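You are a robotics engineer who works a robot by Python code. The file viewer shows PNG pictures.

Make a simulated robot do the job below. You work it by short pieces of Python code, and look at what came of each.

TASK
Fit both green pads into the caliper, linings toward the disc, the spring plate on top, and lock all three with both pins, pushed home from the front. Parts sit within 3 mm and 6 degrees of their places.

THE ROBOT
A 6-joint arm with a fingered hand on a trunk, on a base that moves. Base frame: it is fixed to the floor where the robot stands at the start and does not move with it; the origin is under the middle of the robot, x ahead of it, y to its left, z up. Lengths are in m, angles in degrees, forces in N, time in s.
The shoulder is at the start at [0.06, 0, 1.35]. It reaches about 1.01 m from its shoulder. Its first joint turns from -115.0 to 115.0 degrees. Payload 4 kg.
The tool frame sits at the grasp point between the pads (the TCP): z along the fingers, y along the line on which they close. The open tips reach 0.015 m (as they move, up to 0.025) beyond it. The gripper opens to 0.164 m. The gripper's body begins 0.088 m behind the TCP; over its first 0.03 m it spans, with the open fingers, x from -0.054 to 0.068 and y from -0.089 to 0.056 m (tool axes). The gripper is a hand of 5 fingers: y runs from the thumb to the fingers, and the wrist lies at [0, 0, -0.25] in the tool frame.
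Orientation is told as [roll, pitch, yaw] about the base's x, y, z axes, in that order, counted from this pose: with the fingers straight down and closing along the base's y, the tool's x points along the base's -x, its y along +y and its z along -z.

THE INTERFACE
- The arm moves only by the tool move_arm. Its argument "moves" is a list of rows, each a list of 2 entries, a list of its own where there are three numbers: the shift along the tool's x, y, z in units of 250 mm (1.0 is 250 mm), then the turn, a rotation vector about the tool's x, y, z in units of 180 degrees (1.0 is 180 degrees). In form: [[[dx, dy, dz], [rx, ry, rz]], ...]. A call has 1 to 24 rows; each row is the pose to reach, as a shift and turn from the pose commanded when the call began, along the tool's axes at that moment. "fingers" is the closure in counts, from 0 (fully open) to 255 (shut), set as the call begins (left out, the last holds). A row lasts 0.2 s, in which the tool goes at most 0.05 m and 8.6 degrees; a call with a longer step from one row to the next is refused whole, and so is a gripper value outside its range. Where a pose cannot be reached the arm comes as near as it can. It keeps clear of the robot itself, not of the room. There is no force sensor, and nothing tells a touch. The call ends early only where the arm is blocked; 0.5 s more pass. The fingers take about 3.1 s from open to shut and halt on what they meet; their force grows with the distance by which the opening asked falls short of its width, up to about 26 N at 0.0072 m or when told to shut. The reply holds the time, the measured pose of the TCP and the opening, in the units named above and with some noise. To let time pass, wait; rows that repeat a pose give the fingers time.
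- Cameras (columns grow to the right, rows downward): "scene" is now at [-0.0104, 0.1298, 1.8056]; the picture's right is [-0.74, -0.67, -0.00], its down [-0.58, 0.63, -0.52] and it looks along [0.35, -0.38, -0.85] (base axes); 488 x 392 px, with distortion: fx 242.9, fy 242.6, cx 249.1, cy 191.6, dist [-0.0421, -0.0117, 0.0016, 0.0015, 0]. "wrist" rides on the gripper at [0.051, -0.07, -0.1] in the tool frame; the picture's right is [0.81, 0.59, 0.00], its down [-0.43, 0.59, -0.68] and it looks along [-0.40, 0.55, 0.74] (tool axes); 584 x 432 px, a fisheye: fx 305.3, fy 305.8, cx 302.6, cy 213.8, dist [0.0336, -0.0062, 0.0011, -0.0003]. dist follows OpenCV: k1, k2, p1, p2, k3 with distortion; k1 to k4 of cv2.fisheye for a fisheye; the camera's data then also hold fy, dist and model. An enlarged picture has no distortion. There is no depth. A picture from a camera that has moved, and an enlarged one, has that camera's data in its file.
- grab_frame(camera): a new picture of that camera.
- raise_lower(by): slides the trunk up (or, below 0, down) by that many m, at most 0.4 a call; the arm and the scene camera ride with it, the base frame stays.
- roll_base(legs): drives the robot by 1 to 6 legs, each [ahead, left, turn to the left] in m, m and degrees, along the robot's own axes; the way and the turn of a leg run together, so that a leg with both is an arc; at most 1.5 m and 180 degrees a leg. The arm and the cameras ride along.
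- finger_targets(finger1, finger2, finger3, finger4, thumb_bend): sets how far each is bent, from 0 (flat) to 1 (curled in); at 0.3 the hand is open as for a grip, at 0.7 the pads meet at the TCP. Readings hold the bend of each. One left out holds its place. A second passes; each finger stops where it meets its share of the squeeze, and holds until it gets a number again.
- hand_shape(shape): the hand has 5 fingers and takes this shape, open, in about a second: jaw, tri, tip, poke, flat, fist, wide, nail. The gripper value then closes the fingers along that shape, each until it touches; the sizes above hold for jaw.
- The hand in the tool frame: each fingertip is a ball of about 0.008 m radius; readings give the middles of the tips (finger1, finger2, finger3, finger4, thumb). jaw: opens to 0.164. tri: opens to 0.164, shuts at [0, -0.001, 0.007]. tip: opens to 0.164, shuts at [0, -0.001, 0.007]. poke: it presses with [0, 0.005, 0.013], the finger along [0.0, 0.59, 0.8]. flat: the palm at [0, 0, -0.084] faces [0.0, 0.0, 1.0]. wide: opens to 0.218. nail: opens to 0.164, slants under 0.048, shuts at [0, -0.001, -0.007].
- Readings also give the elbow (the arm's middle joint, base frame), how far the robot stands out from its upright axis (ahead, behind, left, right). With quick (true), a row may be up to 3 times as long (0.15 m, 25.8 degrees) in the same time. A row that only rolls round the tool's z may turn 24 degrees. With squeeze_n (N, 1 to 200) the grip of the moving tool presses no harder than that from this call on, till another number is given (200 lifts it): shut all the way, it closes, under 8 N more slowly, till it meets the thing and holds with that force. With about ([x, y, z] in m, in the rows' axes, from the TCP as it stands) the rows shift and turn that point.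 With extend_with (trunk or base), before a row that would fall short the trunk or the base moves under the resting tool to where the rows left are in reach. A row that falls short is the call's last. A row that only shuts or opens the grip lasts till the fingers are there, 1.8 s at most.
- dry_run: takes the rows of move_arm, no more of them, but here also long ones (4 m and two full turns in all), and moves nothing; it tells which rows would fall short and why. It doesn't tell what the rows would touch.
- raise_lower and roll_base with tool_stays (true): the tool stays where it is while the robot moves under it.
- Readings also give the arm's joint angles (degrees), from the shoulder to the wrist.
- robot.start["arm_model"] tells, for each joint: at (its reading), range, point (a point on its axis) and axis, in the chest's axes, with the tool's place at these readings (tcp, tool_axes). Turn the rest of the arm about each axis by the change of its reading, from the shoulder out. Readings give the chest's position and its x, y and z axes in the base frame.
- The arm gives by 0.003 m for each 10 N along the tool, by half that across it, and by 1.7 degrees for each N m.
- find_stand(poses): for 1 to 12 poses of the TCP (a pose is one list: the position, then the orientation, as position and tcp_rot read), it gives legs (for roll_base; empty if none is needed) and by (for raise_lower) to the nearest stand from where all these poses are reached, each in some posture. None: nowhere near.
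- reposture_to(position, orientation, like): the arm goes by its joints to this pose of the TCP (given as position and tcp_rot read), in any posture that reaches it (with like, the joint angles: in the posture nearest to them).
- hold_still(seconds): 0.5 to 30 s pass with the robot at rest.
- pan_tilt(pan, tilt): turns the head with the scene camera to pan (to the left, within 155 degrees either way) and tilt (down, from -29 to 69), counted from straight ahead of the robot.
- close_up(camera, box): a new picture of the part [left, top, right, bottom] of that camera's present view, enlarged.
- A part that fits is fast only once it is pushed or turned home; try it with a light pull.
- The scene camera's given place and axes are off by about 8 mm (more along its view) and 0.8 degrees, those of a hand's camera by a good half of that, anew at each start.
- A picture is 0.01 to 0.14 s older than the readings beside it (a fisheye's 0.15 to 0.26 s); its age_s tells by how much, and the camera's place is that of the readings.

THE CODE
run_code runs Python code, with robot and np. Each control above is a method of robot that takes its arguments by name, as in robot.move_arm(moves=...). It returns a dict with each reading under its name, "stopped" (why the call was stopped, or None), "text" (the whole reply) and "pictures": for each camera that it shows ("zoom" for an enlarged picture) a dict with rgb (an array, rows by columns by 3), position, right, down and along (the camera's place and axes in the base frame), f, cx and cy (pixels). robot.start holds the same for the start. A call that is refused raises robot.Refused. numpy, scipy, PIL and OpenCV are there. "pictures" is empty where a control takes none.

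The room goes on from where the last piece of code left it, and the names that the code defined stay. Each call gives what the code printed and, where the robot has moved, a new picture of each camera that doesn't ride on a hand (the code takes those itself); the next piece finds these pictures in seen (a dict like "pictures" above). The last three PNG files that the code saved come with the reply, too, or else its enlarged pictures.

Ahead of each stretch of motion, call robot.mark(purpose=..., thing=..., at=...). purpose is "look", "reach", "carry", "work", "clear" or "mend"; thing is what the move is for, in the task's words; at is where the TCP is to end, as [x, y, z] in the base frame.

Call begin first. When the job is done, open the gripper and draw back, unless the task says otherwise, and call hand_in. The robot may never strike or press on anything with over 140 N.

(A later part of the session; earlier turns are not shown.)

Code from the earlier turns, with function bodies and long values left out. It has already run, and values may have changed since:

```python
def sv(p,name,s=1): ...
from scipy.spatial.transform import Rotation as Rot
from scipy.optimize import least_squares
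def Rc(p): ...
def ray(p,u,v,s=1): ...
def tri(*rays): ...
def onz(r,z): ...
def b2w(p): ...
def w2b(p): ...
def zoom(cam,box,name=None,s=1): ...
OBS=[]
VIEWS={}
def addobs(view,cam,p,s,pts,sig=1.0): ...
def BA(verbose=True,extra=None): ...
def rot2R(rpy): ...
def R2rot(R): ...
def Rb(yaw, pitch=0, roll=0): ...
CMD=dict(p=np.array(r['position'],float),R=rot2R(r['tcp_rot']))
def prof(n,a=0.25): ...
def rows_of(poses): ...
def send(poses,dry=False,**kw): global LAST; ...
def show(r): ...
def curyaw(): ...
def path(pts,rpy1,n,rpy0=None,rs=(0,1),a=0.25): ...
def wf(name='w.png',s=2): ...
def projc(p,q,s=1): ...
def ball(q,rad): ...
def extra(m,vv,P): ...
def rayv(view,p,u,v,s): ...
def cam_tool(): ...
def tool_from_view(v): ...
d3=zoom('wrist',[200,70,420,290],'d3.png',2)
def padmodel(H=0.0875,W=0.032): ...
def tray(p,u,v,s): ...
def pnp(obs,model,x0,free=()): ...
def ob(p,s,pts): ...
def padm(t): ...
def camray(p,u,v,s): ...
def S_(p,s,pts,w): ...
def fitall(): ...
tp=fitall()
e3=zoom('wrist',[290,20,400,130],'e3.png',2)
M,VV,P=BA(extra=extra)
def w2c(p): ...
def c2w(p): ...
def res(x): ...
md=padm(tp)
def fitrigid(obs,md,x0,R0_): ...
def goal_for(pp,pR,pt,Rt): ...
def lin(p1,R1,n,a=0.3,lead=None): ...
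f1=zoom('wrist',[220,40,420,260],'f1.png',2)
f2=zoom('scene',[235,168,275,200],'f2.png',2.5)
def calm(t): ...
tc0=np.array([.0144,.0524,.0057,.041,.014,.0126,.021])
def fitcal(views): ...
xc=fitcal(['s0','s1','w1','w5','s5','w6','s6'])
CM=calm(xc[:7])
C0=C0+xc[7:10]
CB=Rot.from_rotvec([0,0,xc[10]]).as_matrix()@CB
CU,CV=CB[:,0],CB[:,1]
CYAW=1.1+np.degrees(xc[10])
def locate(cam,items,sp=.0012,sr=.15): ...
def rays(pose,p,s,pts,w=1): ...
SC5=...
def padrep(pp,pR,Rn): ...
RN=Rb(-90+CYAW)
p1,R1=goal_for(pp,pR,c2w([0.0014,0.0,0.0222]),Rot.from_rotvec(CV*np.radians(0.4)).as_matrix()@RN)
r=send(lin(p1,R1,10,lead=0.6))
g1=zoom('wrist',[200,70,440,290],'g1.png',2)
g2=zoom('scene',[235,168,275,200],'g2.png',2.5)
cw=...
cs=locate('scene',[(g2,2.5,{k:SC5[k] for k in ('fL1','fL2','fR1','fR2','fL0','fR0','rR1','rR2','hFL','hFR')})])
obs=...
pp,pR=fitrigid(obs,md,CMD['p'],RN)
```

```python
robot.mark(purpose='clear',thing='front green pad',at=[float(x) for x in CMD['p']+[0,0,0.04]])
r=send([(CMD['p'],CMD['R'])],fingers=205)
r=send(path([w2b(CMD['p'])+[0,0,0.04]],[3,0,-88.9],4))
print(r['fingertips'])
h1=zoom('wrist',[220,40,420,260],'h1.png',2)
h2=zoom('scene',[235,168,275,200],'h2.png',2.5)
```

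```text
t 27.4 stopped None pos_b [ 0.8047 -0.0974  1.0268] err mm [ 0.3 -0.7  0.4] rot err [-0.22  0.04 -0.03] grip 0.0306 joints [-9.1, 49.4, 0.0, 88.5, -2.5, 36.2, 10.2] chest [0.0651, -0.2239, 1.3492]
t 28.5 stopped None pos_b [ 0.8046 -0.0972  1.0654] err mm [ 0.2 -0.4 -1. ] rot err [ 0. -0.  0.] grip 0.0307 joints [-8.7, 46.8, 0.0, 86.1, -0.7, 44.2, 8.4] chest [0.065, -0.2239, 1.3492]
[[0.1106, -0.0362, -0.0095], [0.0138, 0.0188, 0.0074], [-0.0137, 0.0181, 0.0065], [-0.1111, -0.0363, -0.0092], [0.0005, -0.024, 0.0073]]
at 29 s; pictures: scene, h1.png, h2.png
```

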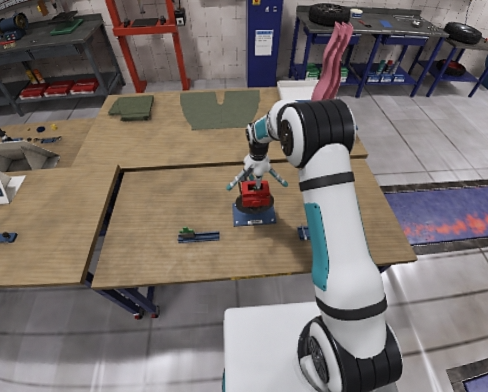

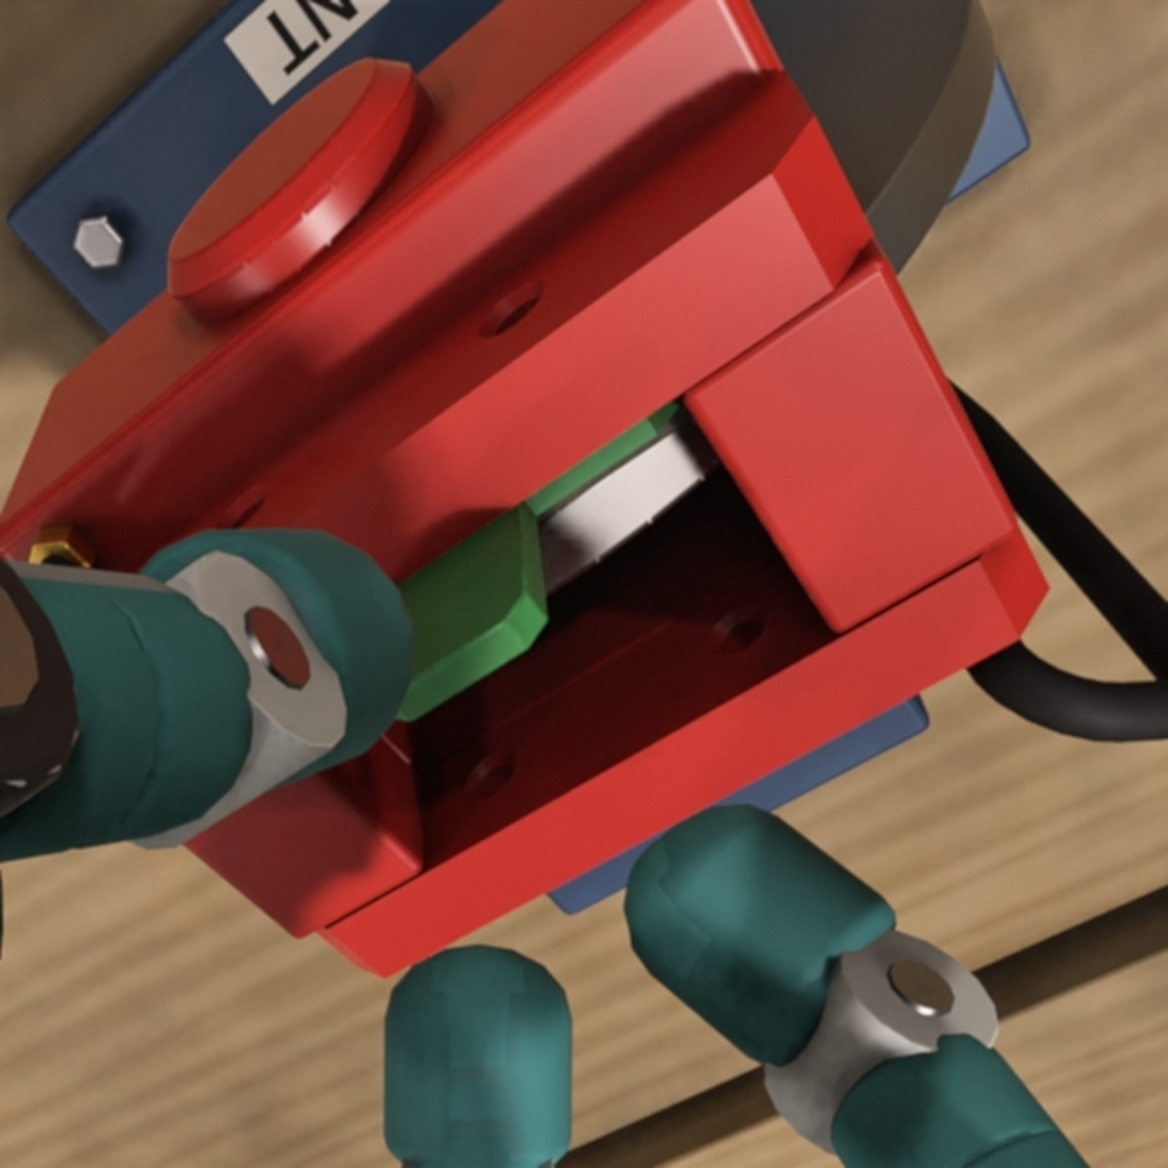

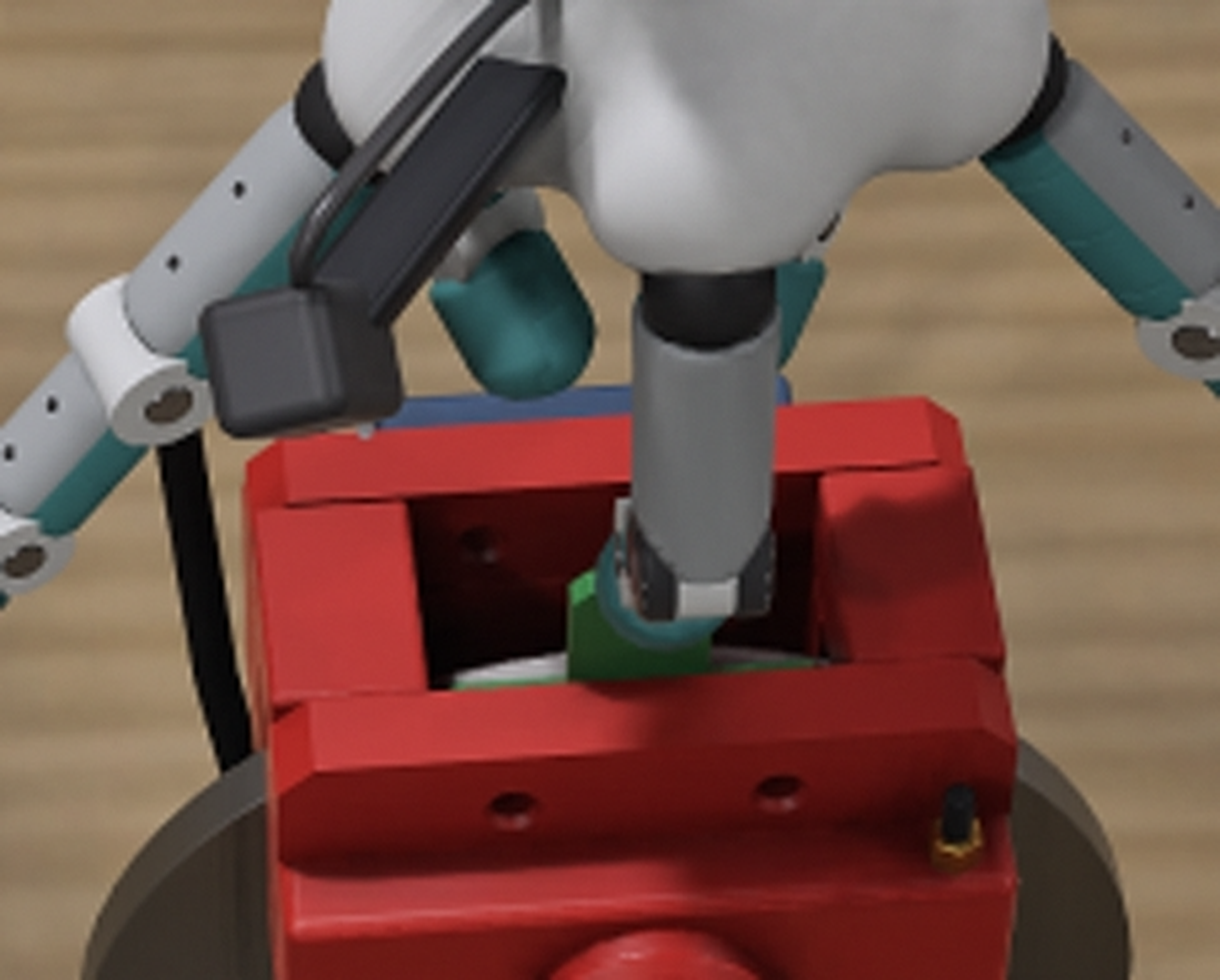

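```python
cw=locate('wrist',[(h1,2,dict(fL1=(773,172),fL2=(833,287),fL0=(812,117),rL2=(979,557),rL1=(1019,638),rL0=(1050,590),hFL=(510,309),hBL=(738,632),hBR=(491,773),rR1=(385,977),rR2=(326,929)))])
cs=locate('scene',[(h2,2.5,SC5)])
obs=rays(cw,h1,2,dict(q11=(660,432),q7f=(538,517),q3=(527,649),q2=(507,621),q6f=(549,620),q6=(529,591),q4=(410,721)))+rays(cs,h2,2.5,dict(q6=(570,604),q2=(584,588)),.5)
pp,pR=fitrigid(obs,md,CMD['p'],RN); padrep(pp,pR,RN)
PAD1=(pp,pR)
for a in [(469,627),(208,627),(414,537),(527,700),(510,724),(330,560)]:
    o,d=tray(d3,*a,2); print(a,[np.round((o+d*(xx-o[0])/d[0])*1e3,1) for xx in (0.008,0.0095)])
for a in [(469,499),(420,500),(370,520)]:
    o,d=tray(d3,*a,2); print('sil',a,[np.round((o+d*(xx-o[0])/d[0])*1e3,1) for xx in (0.003,0.006)])
```

```text
wrist shift [ 1.4 -0.8 -3.3] [ 0.   -0.08  0.  ] res px [0.9 0.7 0.3 1.4 0.2 0.9 1.8 0.5 2.2 0.2 1.7]
scene shift [0.1 0.1 0.2] [ 0.02 -0.04 -0.  ] res px [0.7 0.7 0.4 0.3 0.2 0.8 0.4 0.4 0.1 0.4 0.2 0.4]
res [0.2  0.12 0.2  0.14 0.23 0.15 0.25 0.54 0.51]
pad top [-0.8574  1.1776 25.7512] rot [-0.5204 -0.4162  0.0399]
br2 [ -0.2392  29.5175 -62.2274]
bl2 [ -0.2005 -28.7555 -61.698 ]
lbr [ 13.2682  31.3106 -61.1455]
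lbl [ 13.3093 -30.5106 -60.5838]
q12 [-0.6142 21.8555 -9.8132]
hl [ -0.5863 -20.1428  -9.4316]
(469, 627) [array([  8. , -19.8, -11.9]), array([  9.5, -21.5, -15. ])]
(208, 627) [array([  8. , -42.1, -36.3]), array([  9.5, -43. , -38.5])]
(414, 537) [array([  8. , -26.8,  -8.2]), array([  9.5, -28.3, -11.4])]
(527, 700) [array([  8. , -12.2, -13.3]), array([  9.5, -14.2, -16.3])]
(510, 724) [array([  8. , -14.3, -18.2]), array([  9.5, -16.2, -21.1])]
(330, 560) [array([  8. , -34.4, -20.4]), array([  9.5, -35.6, -23.2])]
sil (469, 499) [array([  3. , -15.1,  17.3]), array([  6. , -18.6,  10. ])]
sil (420, 500) [array([  3. , -21.6,   8.6]), array([  6. , -24.6,   1.8])]
sil (370, 520) [array([  3. , -27. ,  -1.5]), array([  6. , -29.7,  -7.6])]
at 29 s; pictures: none, as the robot has not moved
```

```python
def onu(ray_,u):
    o=w2c(ray_[0]);d=CB.T@ray_[1];return (o+d*(u-o[0])/d[0])*1e3
cw=locate('wrist',[(h1,2,dict(fL1=(773,172),fL2=(833,287),fL0=(812,117),rL2=(979,557),rL1=(1019,638),rL0=(1050,590),hFL=(510,309),hBL=(738,632),hBR=(491,773),rR1=(385,977),rR2=(326,929)))],sp=.004)
for n,ry,w in rays(cw,h1,2,dict(q11=(660,432),q7f=(538,517),q3=(527,649),q2=(507,621),q6f=(549,620),q6=(529,591),q4=(410,721))):
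    print(n,md[n]*1e3,onu(ry,md[n][1]),onu(ry,md[n][1]+.001))
h3=zoom('scene',[248,183,266,195],'h3.png',2)
h4=zoom('wrist',[275,95,355,185],'h4.png',2)
print(h4['position'],h1['position'],h4['age_s'])
```

```text
wrist shift [ 1.5 -0.8 -3.5] [-0.  -0.1 -0. ] res px [1.  0.7 0.5 1.3 0.1 0.7 1.7 0.5 2.3 0.1 1.4]
q11 [28.0161  4.0949 25.8603] [ 4.0949 28.7948 -2.1824] [ 5.0949 28.479  -4.3038]
q7f [10.8729  4.0949 25.8603] [ 4.0949 11.5684 -1.2997] [ 5.0949 11.0212 -3.4093]
q3 [7.8778 4.0949 0.    ] [ 4.0949  8.493  24.3933] [ 5.0949  7.9046 22.6288]
q2 [7.8778 0.     0.    ] [ 0.      8.7213 24.2606] [ 1.      8.1018 22.3915]
q6f [10.8729  4.0949  2.9951] [ 4.0949 11.5752 21.5443] [ 5.0949 11.0282 19.7416]
q6 [10.8729  0.      2.9951] [ 0.     11.7559 21.2237] [ 1.     11.1796 19.3115]
q4 [-7.8778  4.0949  0.    ] [ 4.0949 -7.6023 24.2599] [ 5.0949 -8.4068 22.4936]
[ 0.6752 -0.2778  1.1623] [ 0.6752 -0.2778  1.1623] 0.197
at 29 s; pictures: h3.png, h4.png
```

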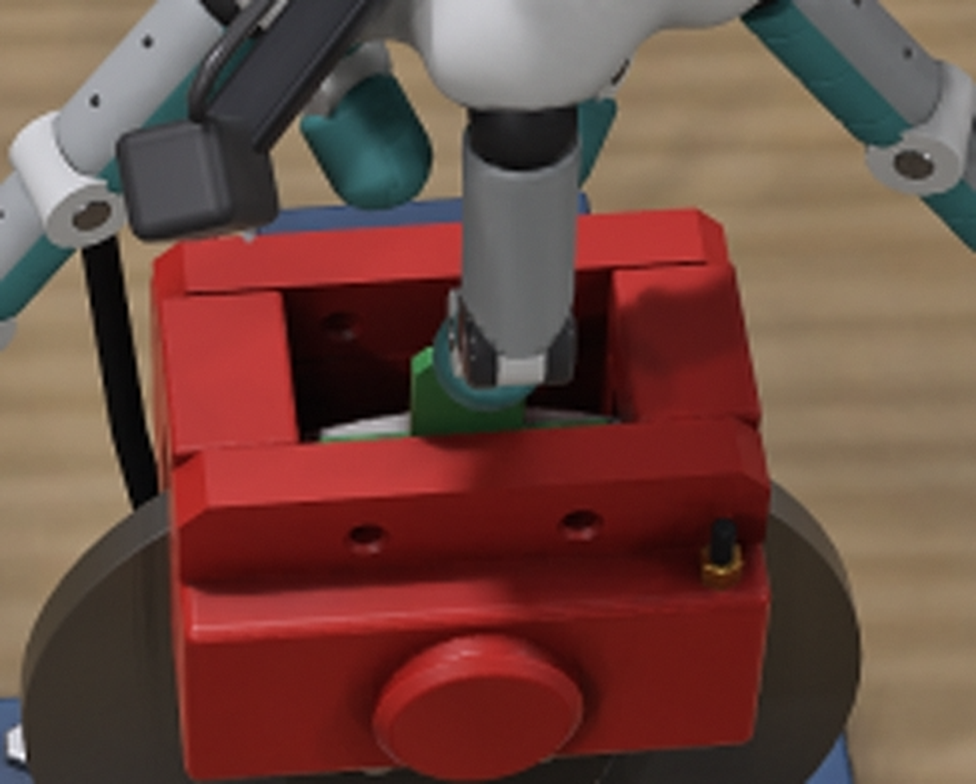

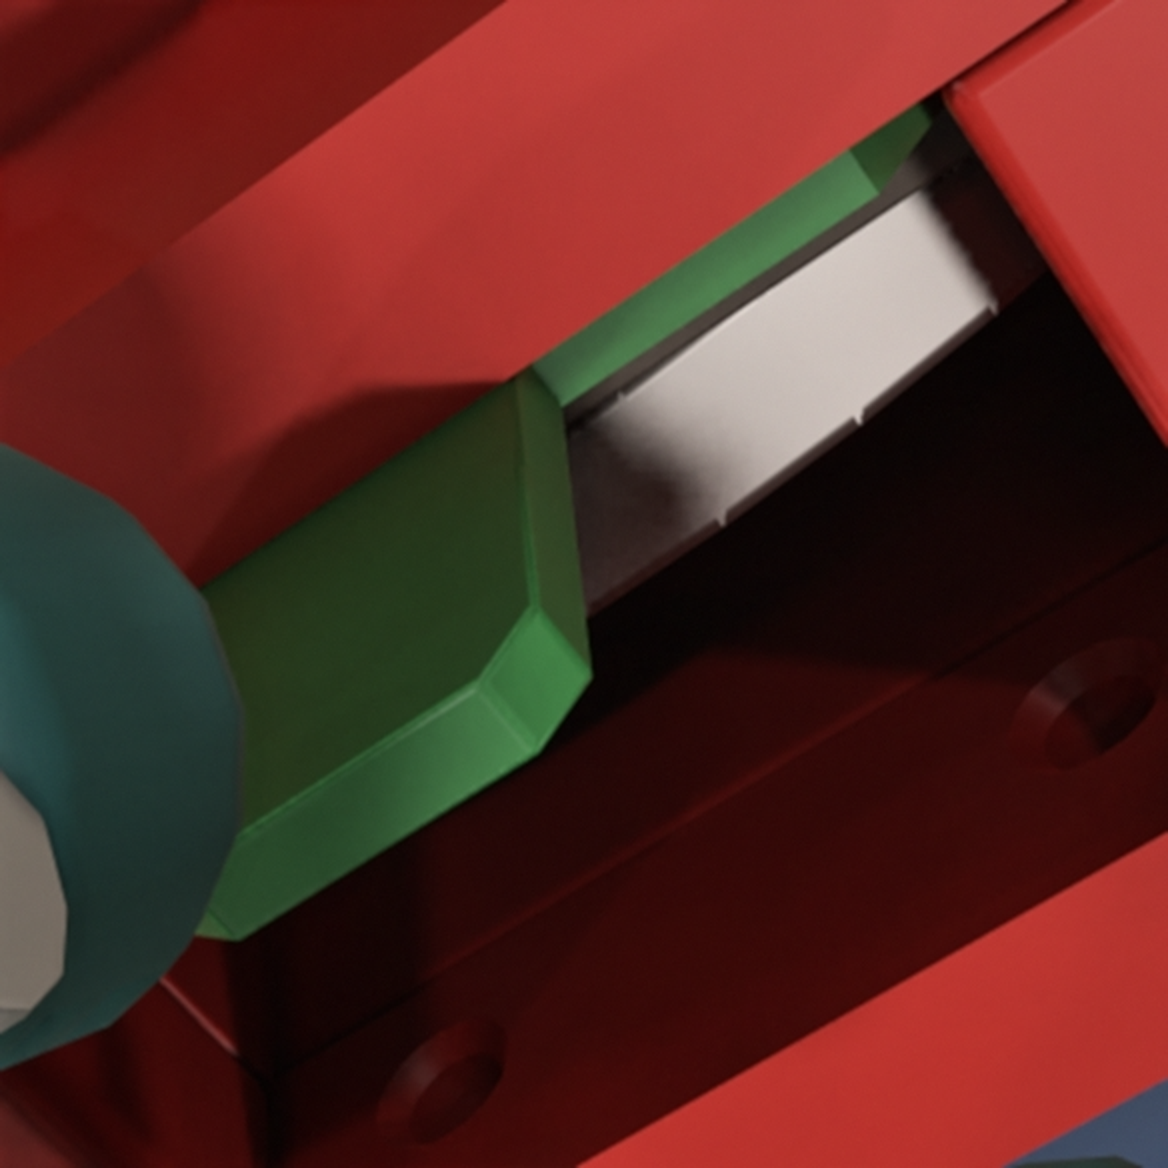

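```python
g=[0.7193,0.2191,0.8662]
robot.mark(purpose='reach',thing='rear green pad',at=[float(x) for x in b2w(g)])
r=send(path([[0.80,0.05,1.12],[g[0],g[1],1.08],[g[0],g[1],0.98],g],[0,0,-88.7],16,a=0.3,rs=(0,.7)))
i1=zoom('wrist',[200,70,420,290],'i1.png',2)
```

```text
t 32.1 stopped None pos_b [0.7195 0.2181 0.8651] err mm [ 0.2 -1.  -1.1] rot err [0.2 0.  0.1] grip 0.0307 joints [-37.5, 79.6, 0.0, 55.5, 0.2, 44.6, 36.3] chest [0.0654, -0.2225, 1.3507]
at 32 s; pictures: scene, i1.png
```

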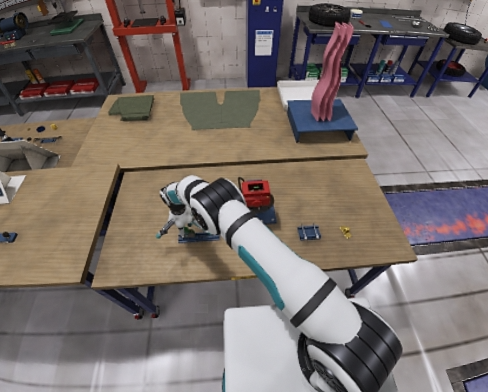

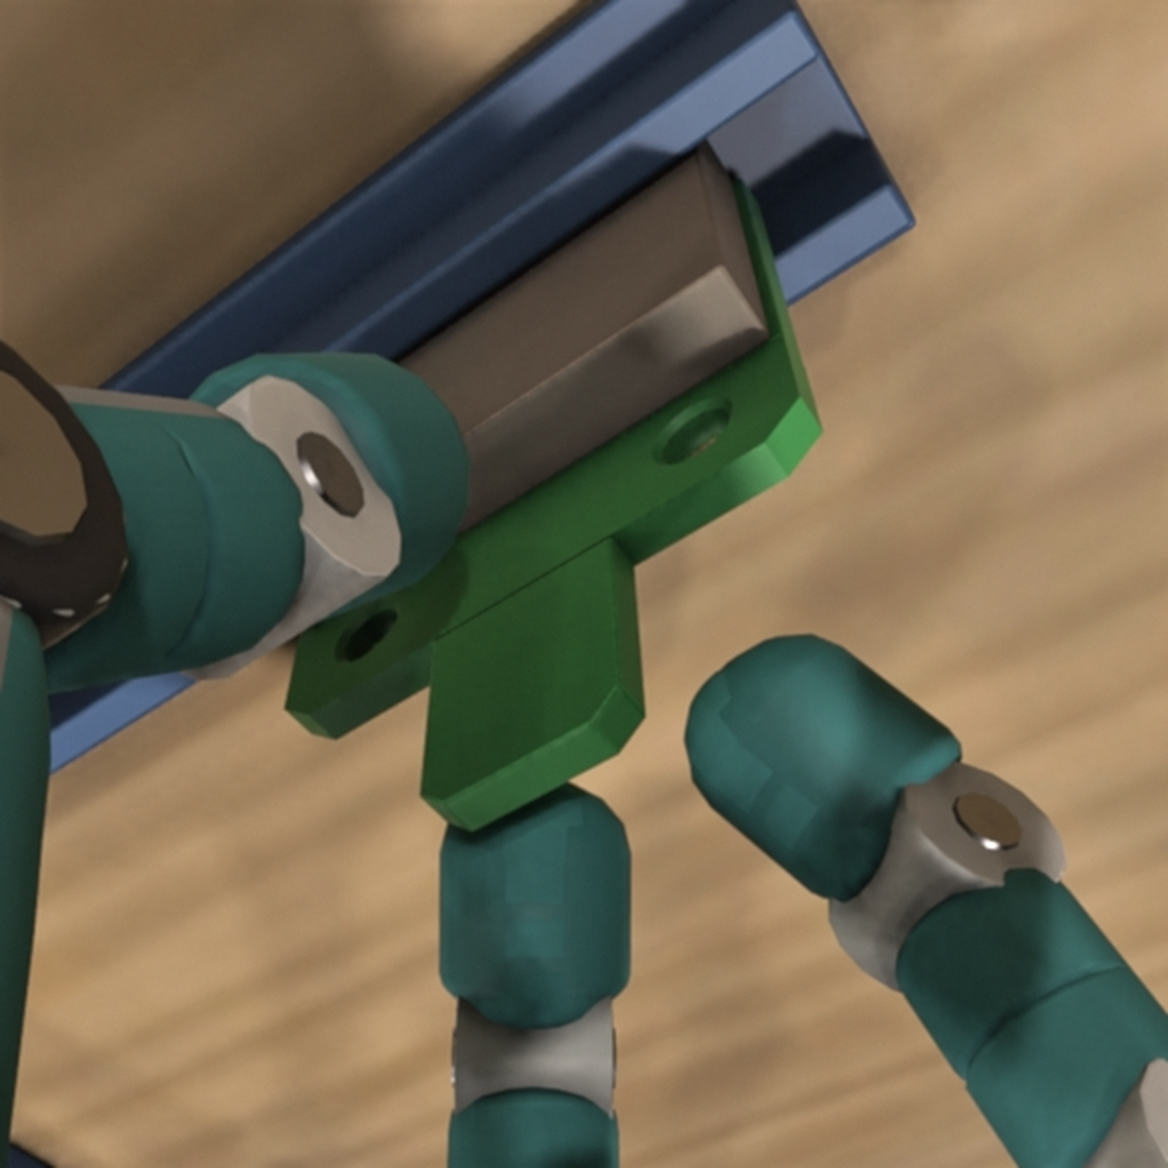

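```python
RZ=np.diag([-1.,-1,1])
def inhand(items,R0_,x0=(0,0,0),model=None):
    obs=[(n,tray(p,u,v,s),1) for p,s,pts in items for n,(u,v) in pts.items()]
    a,b=fitrigid(obs,model or md,np.array(x0,float),R0_)
    print('in hand mm',a*1e3,'deg',np.degrees(Rot.from_matrix(b@R0_.T).as_rotvec())); return a,b
a,b=inhand([(i1,2,dict(q3=(445,799),q4=(592,724),q1=(618,753),q2=(470,831),q6f=(421,795),q5f=(620,684),q5=(645,715),q8f=(611,538),q7f=(438,637),ql11=(764,445),ql10f=(799,397),ql10=(822,429),ql9=(787,476),hlf=(693,429),hrf=(367,635),ql13=(722,265),ql14=(768,332),q10f=(286,709),q11=(311,712),q9=(335,740)))],RZ)
if abs(a[0])<.002 and abs(a[1]-.001)<.002:
    r=send([(CMD['p'],CMD['R'])]*3,fingers=255); print(r['fingertips'],r['bend'])
    i2=zoom('wrist',[200,70,420,290],'i2.png',2)
```

```text
res [0.34 0.09 0.01 0.32 0.1  0.13 0.04 0.24 0.51 0.19 0.25 0.23 0.14 0.22 0.45 0.07 0.7  0.17 0.37 0.17]
in hand mm [ 0.69    0.2255 -8.6146] deg [ 0.1954  0.1477 -0.1349]
t 34.1 stopped None pos_b [0.7195 0.2181 0.8646] err mm [ 0.2 -1.  -1.6] rot err [0.2 0.  0.1] grip 0.0022 joints [-37.5, 79.6, 0.0, 55.6, 0.2, 44.5, 36.3] chest [0.0656, -0.2224, 1.3506]
[[0.1021, -0.0333, -0.0014], [0.0054, 0.0063, 0.0069], [-0.006, 0.0071, 0.0064], [-0.1019, -0.0329, -0.0013], [-0.0004, -0.0071, 0.0053]] [0.15, 0.7, 0.69, 0.15, 0.69]
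at 34 s; pictures: scene, i2.png
```

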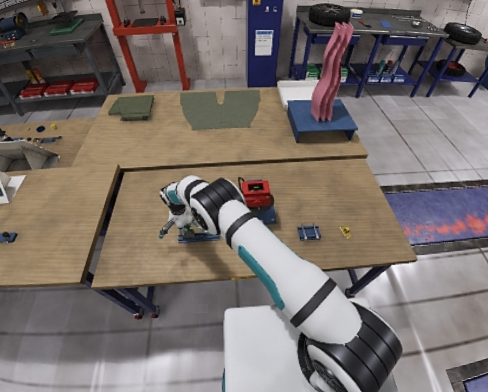

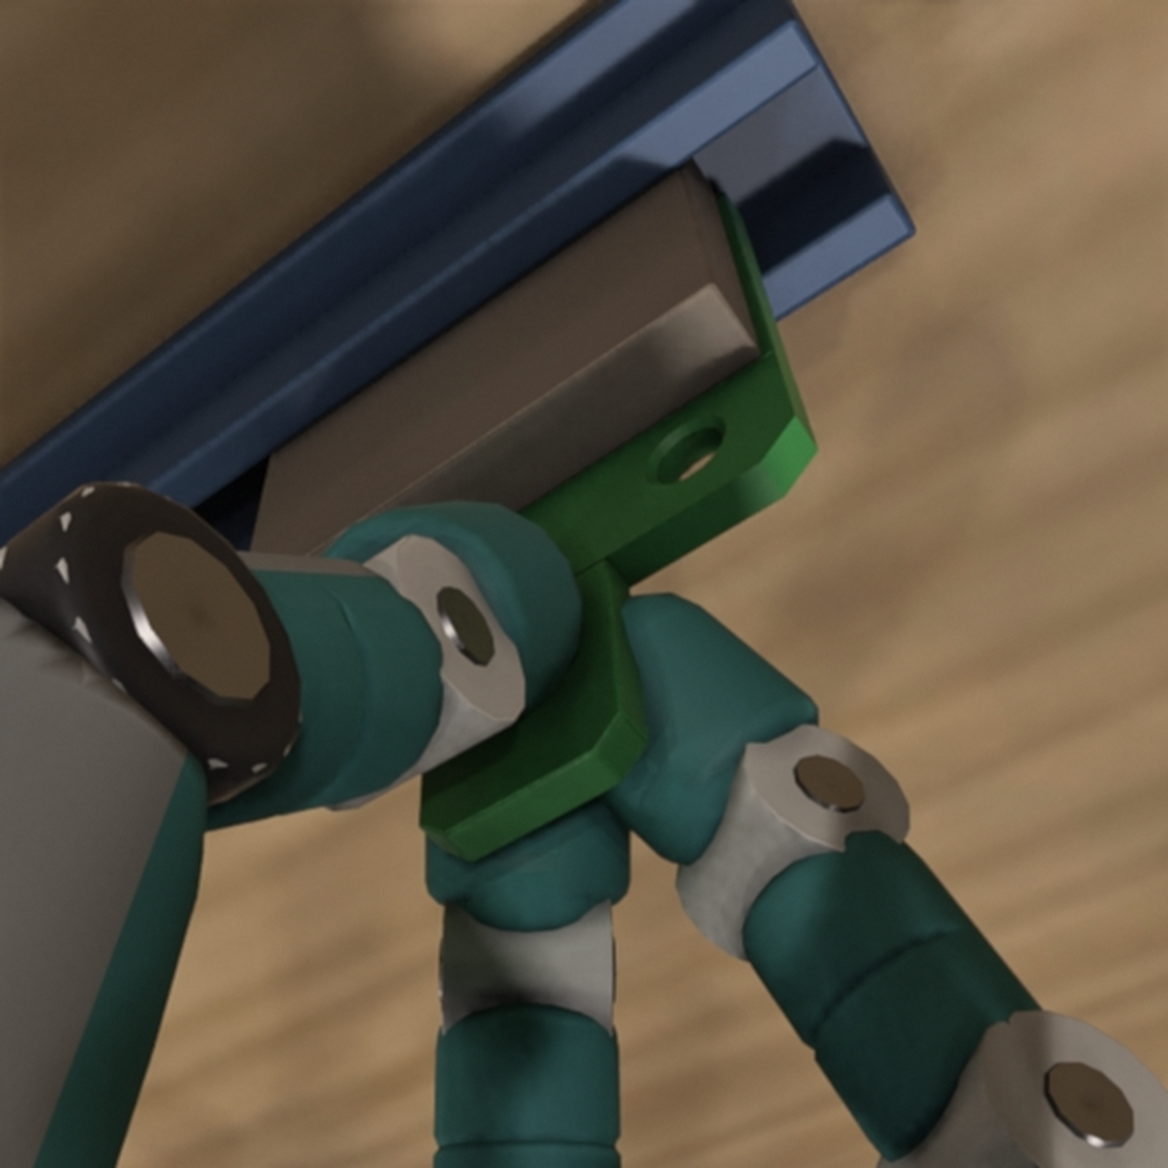

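```python
h=w2b(c2w([0.037,0,0.102]))
robot.mark(purpose='carry',thing='rear green pad',at=[float(x) for x in c2w([0.038,0,0.02])])
ps=path([[g[0],g[1],0.97],[g[0],g[1],1.10],[0.80,0.15,1.19],[h[0],h[1],1.19],h],[0,0,-90+CYAW],20,a=0.3)
print(np.array([w2b(p) for p,_ in ps])[[1,3,5,7,9,11,13,15,17,19]])
r=send(ps); print(r['fingertips'],r['bend'])
j1=zoom('wrist',[220,40,420,270],'j1.png',2)
j2=zoom('scene',[235,165,275,197],'j2.png',2.5)
```

```text
[[ 0.7193  0.2191  0.8795]
 [ 0.72    0.2184  0.9192]
 [ 0.7255  0.2118  0.9848]
 [ 0.7419  0.1868  1.058 ]
 [ 0.7669  0.138   1.1149]
 [ 0.7935  0.0715  1.1485]
 [ 0.8169 -0.0034  1.1587]
 [ 0.8322 -0.0661  1.1455]
 [ 0.8376 -0.0944  1.1194]
 [ 0.838  -0.0969  1.1065]]
t 38.4 stopped None pos_b [ 0.8393 -0.0967  1.1056] err mm [ 1.3  0.2 -0.9] rot err [-0.21  0.3   0.22] grip 0.0021 joints [-8.1, 49.7, 0.0, 73.8, -0.1, 56.5, 7.1] chest [0.0641, -0.2244, 1.3497]
[[0.0998, -0.0323, 0.0003], [0.0054, 0.0063, 0.0069], [-0.006, 0.0071, 0.0064], [-0.1008, -0.0323, -0.0006], [-0.0004, -0.0071, 0.0053]] [0.17, 0.7, 0.69, 0.17, 0.69]
at 38 s; pictures: scene, j1.png, j2.png
```

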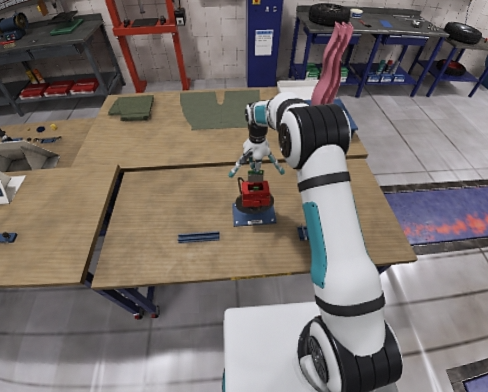

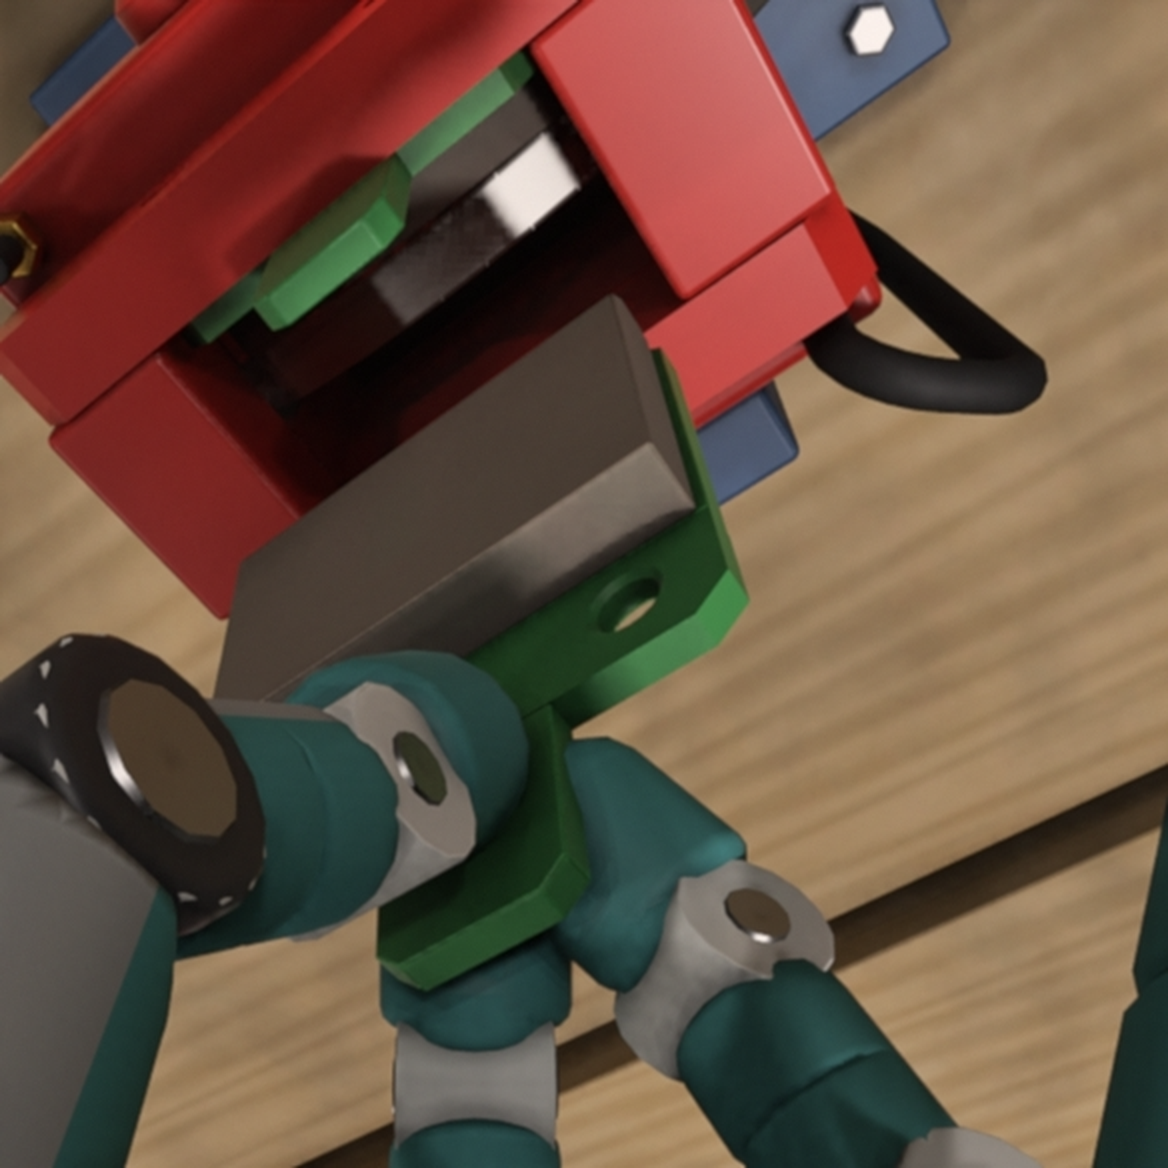

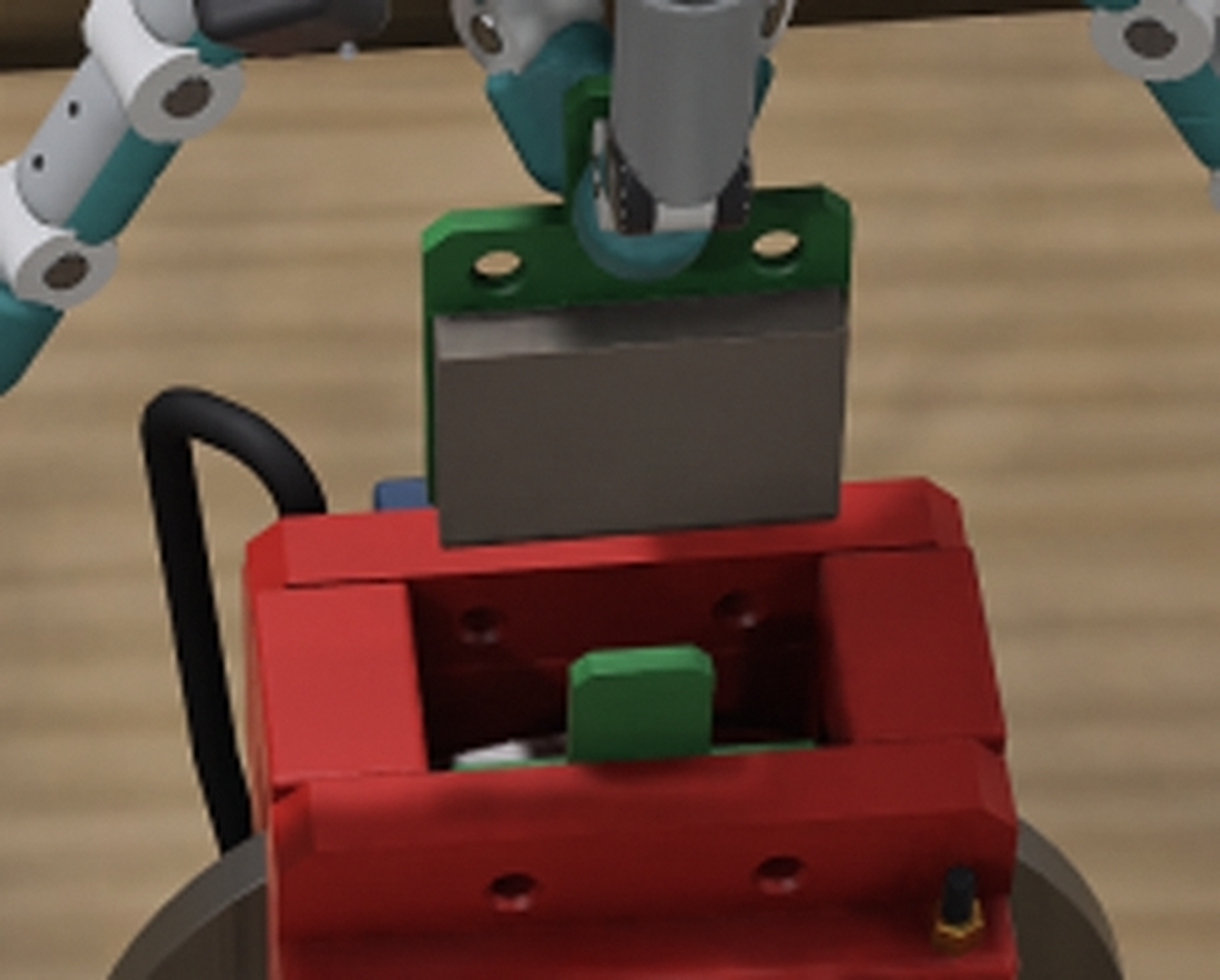

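```python
j3=zoom('wrist',[205,0,385,160],'j3.png',2)
```

```text
at 38 s; pictures: j3.png
```

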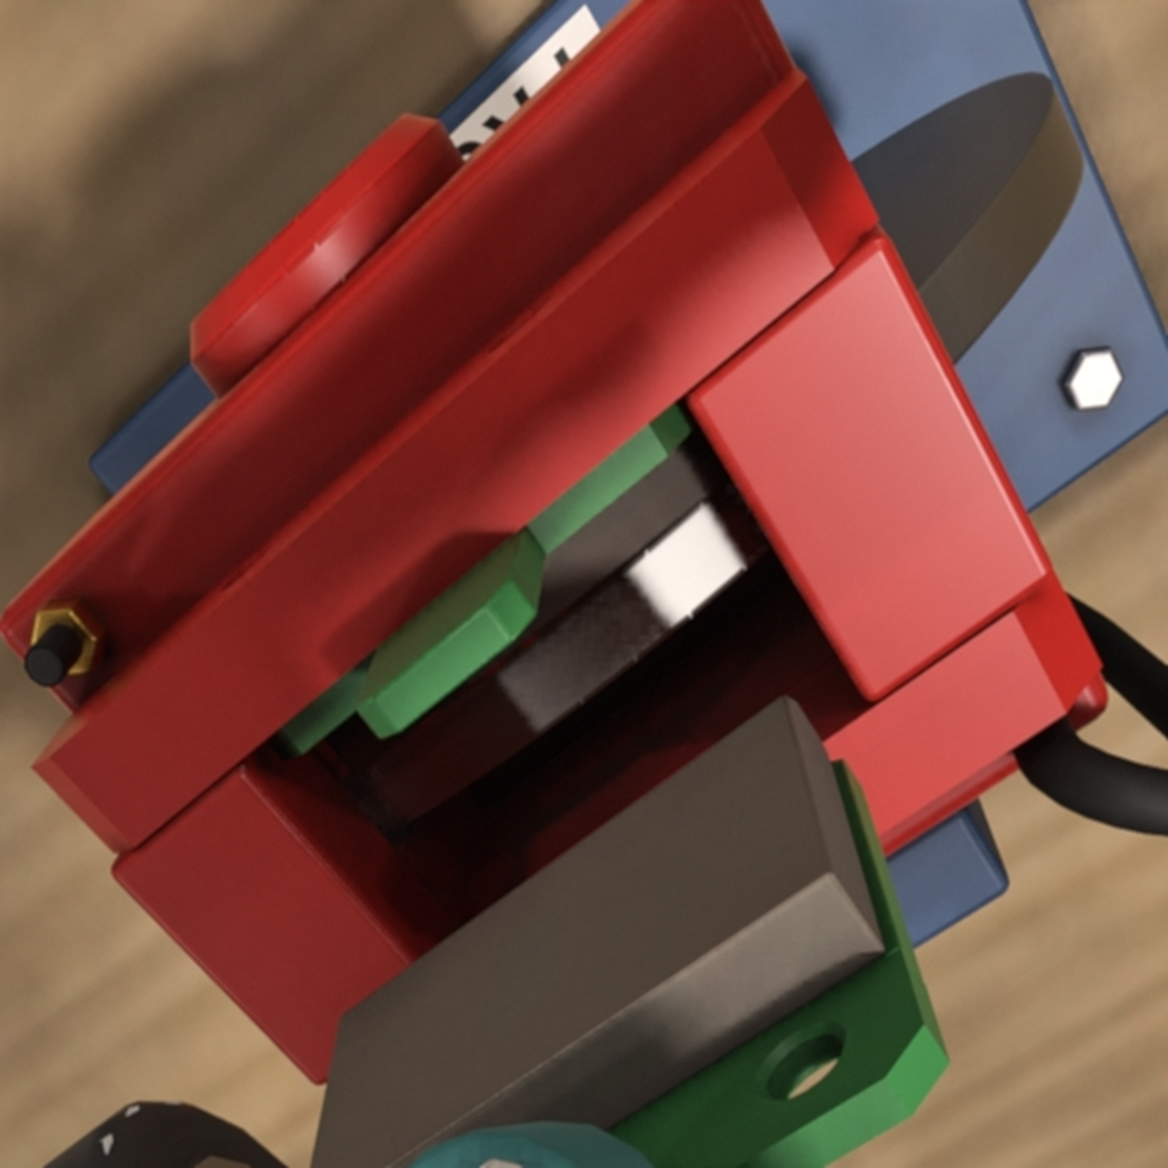

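```python
cw=locate('wrist',[(j3,2,dict(fL1=(762,128),fL2=(834,268),fL0=(806,77),rL2=(1014,610),rL1=(1065,710),rL0=(1103,666),fR0=(33,767),fR2=(134,845)))],sp=.002)
cs=locate('scene',[(j2,2.5,dict(fL1=(318,852),fL2=(311,781),fR1=(985,810),fR2=(972,740),fR0=(1016,826),rL2=(286,585),rL1=(281,518),rR1=(925,478),rR2=(937,543),hFL=(514,890),hFR=(780,873),hBL=(481,623),hBR=(739,608)))])
RN2=Rb(90+CYAW)
print('front pad')
obs=rays(cw,j3,2,dict(q11=(669,455),q9=(649,424),q10f=(692,428),q7f=(546,555),q3=(510,643),q2=(487,609),q6f=(535,611),q6=(512,577),q4=(383,738),q1=(361,706),ql11=(300,755)))+rays(cs,j2,2.5,dict(q6=(570,684),q2=(586,670),q3=(585,651),q4=(696,644),q1=(699,662),q5=(715,673)),.5)
pp,pR=fitrigid(obs,md,c2w([0,0,.022]),RN); padrep(pp,pR,RN)
print('held pad')
obs=rays(cw,j1,2,dict(q3=(403,958),q4=(540,889),q1=(564,917),q2=(427,990),q6f=(377,956),q5f=(566,848),q5=(590,877),q8f=(550,705),ql11=(694,613),ql10f=(727,567),ql10=(749,598),ql9=(717,643),hlf=(626,598),ql13=(651,442),ql14=(696,506),lbl=(612,294),lbr=(242,562)))+rays(cs,j2,2.5,dict(lbl=(441,547),lbr=(838,517),ql13=(438,360),q13=(846,331),hlf=(498,272),hrf=(776,252),ql10f=(423,250),q9=(823,184)),.5)
pp,pR=fitrigid(obs,md,CMD['p'],RN2); padrep(pp,pR,RN2)
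print('tcp',w2c(CMD['p'])*1e3)
for a in [(611,294)]: print(onu((cw[0],cw[1]@camray(j1,*a,2)),.025))
```

```text
wrist shift [1.7 1.  1.1] [ 0.08 -0.08 -0.12] res px [0.8 0.5 0.4 0.4 1.3 0.8 0.8 0.5]
scene shift [-0.   0.1  0.2] [ 0.03 -0.04 -0.02] res px [0.8 0.8 0.3 0.1 0.9 0.6 0.2 0.  0.2 0.1 0.4 0.  0.5]
front pad
res [0.48 0.43 0.77 0.25 0.29 0.47 0.5  0.54 1.4  1.11 0.18 0.48 0.72 0.67 0.36 0.22 0.1 ]
pad top [-0.0559  0.0726 23.9323] rot [ 0.0468 -0.778  -0.2416]
br2 [  1.258   29.2792 -63.7548]
bl2 [  1.0125 -28.9957 -63.804 ]
lbr [ 14.7667  30.9955 -62.5699]
lbl [ 14.5063 -30.8277 -62.6221]
q12 [  0.5129  21.1003 -11.4227]
hl [  0.336  -20.8993 -11.4582]
held pad
res [0.26 0.31 0.49 0.58 0.46 0.05 0.19 0.37 0.14 0.05 0.24 0.13 0.31 0.16 0.58 0.51 0.83 0.37 0.22 0.88 0.93 0.75 0.74 0.51 0.7 ]
pad top [ 40.8329  -0.3166 113.5681] rot [-1.0473  2.1071  0.0547]
br2 [ 37.6462 -31.054   26.4542]
bl2 [37.5711 27.2117 25.3903]
lbr [ 24.1782 -32.8179  27.9827]
lbl [24.0984 28.9955 26.8541]
q12 [ 39.5597 -21.9602  78.6053]
hl [39.5055 20.0328 77.8385]
tcp [ 37.  -0. 102.]
[25.     28.6921 25.4478]
at 38 s; pictures: none, as the robot has not moved
```

```python
def fit2(obs,x0,R0_):
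    def res(x):
        m=dict(padm(np.r_[tp[:7],x[7],x[8],x[9],tp[10:]])); m['lbr']=np.array([x[9],x[7],x[6]]); m['lbl']=np.array([-x[9],x[7],x[6]])
        R=Rot.from_rotvec(x[3:6]).as_matrix()@R0_;out=[]
        for n,(o,d),w in obs:
            q=x[:3]+R@m[n]-o; out.append(w*(q/np.linalg.norm(q)-d)*np.linalg.norm(q)*1e3)
        return np.concatenate(out)
    s=least_squares(res,np.r_[x0,0,0,0,.086,.0135,.0433,.031],x_scale=1e-3)
    print('res',np.round(np.linalg.norm(s.fun.reshape(-1,3),axis=1),2),s.x[6:]*1e3)
    return s.x
x=fit2(obs,CMD['p'],RN2)
md2=dict(padm(np.r_[tp[:7],x[7],x[8],x[9],tp[10:]])); md2['lbr']=np.array([x[9],x[7],x[6]]); md2['lbl']=np.array([-x[9],x[7],x[6]])
md=md2
pp,pR=x[:3],Rot.from_rotvec(x[3:6]).as_matrix()@RN2; padrep(pp,pR,RN2)
a,b=inhand([(j1,2,dict(q3=(403,958),q4=(540,889),q1=(564,917),q2=(427,990),q6f=(377,956),q5f=(566,848),q5=(590,877),q8f=(550,705),ql11=(694,613),ql10f=(727,567),ql10=(749,598),ql9=(717,643),hlf=(626,598),ql13=(651,442),ql14=(696,506),lbl=(612,294),lbr=(242,562)))],RZ)
# disc's rear edge as seen now
for q in [(745,567),(692,616),(637,658),(580,703)]:
    o,d=w2c(cw[0]),CB.T@cw[1]@camray(j3,*q,2)
    ts=np.linspace(.15,.3,15001);Q=o+ts[:,None]*d;k=np.argmin(abs(np.hypot(Q[:,1],Q[:,2]+.1136)-.0894));print('rear',Q[k]*1e3)
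for q in [(702,503),(646,550),(500,671)]:
    o,d=w2c(cw[0]),CB.T@cw[1]@camray(j3,*q,2)
    ts=np.linspace(.15,.3,15001);Q=o+ts[:,None]*d;k=np.argmin(abs(np.hypot(Q[:,1],Q[:,2]+.1136)-.0894));print('front',Q[k]*1e3)
```

```text
res [0.27 0.15 0.38 0.61 0.49 0.2  0.06 0.36 0.23 0.14 0.27 0.21 0.35 0.26 0.32 0.21 0.53 0.6  0.4  0.45 0.41 0.71 0.57 0.53 0.51] [85.4933 13.0423 44.9367 31.0618]
pad top [ 41.4159  -0.6608 112.9598] rot [-0.7785  2.8446 -0.1462]
br2 [ 36.9966 -30.9815  25.7537]
bl2 [37.1257 27.2883 24.9585]
lbr [ 24.0767 -32.8377  28.6506]
lbl [24.2142 29.28   27.8029]
q12 [ 39.6132 -22.137   77.9171]
hl [39.7062 19.859  77.344 ]
res [0.51 0.06 0.26 0.32 0.2  0.26 0.07 0.26 0.25 0.13 0.15 0.11 0.37 0.29 0.24 0.13 0.08]
in hand mm [  0.1107   1.7671 -11.1722] deg [ 2.136  -0.8487  0.1369]
rear [ 25.2122  26.35   -28.1701]
rear [ 25.5551  17.6655 -25.9658]
rear [ 25.2622   8.9406 -24.6524]
rear [ 25.3368  -0.6345 -24.2006]
front [ 15.7339  25.9904 -28.0604]
front [ 15.5638  17.3355 -25.9014]
front [ 15.8539  -6.9271 -24.4679]
at 38 s; pictures: none, as the robot has not moved
```

```python
pp=c2w([.0411,-.0005,.1132]); pR=Rot.from_rotvec(CB@np.radians([-.9,2.45,-.05])).as_matrix()@RN2
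p1,R1=goal_for(pp,pR,c2w([0.0394,0.0,0.0877-0.016]),RN2)
print(w2b(p1-CMD['p']))
r=send(lin(p1,R1,9,lead=0.35))
k1=zoom('wrist',[210,20,430,280],'k1.png',2)
k2=zoom('scene',[235,165,275,197],'k2.png',2.5)
```

```text
[-0.0012  0.0006 -0.0417]
t 40.7 stopped None pos_b [ 0.8364 -0.0965  1.0639] err mm [-0.4 -0.3 -0.9] rot err [-0.3   0.24  0.16] grip 0.002 joints [-8.0, 51.8, 0.0, 76.9, 0.6, 49.0, 6.5] chest [0.0641, -0.2244, 1.3497]
at 41 s; pictures: scene, k1.png, k2.png
```

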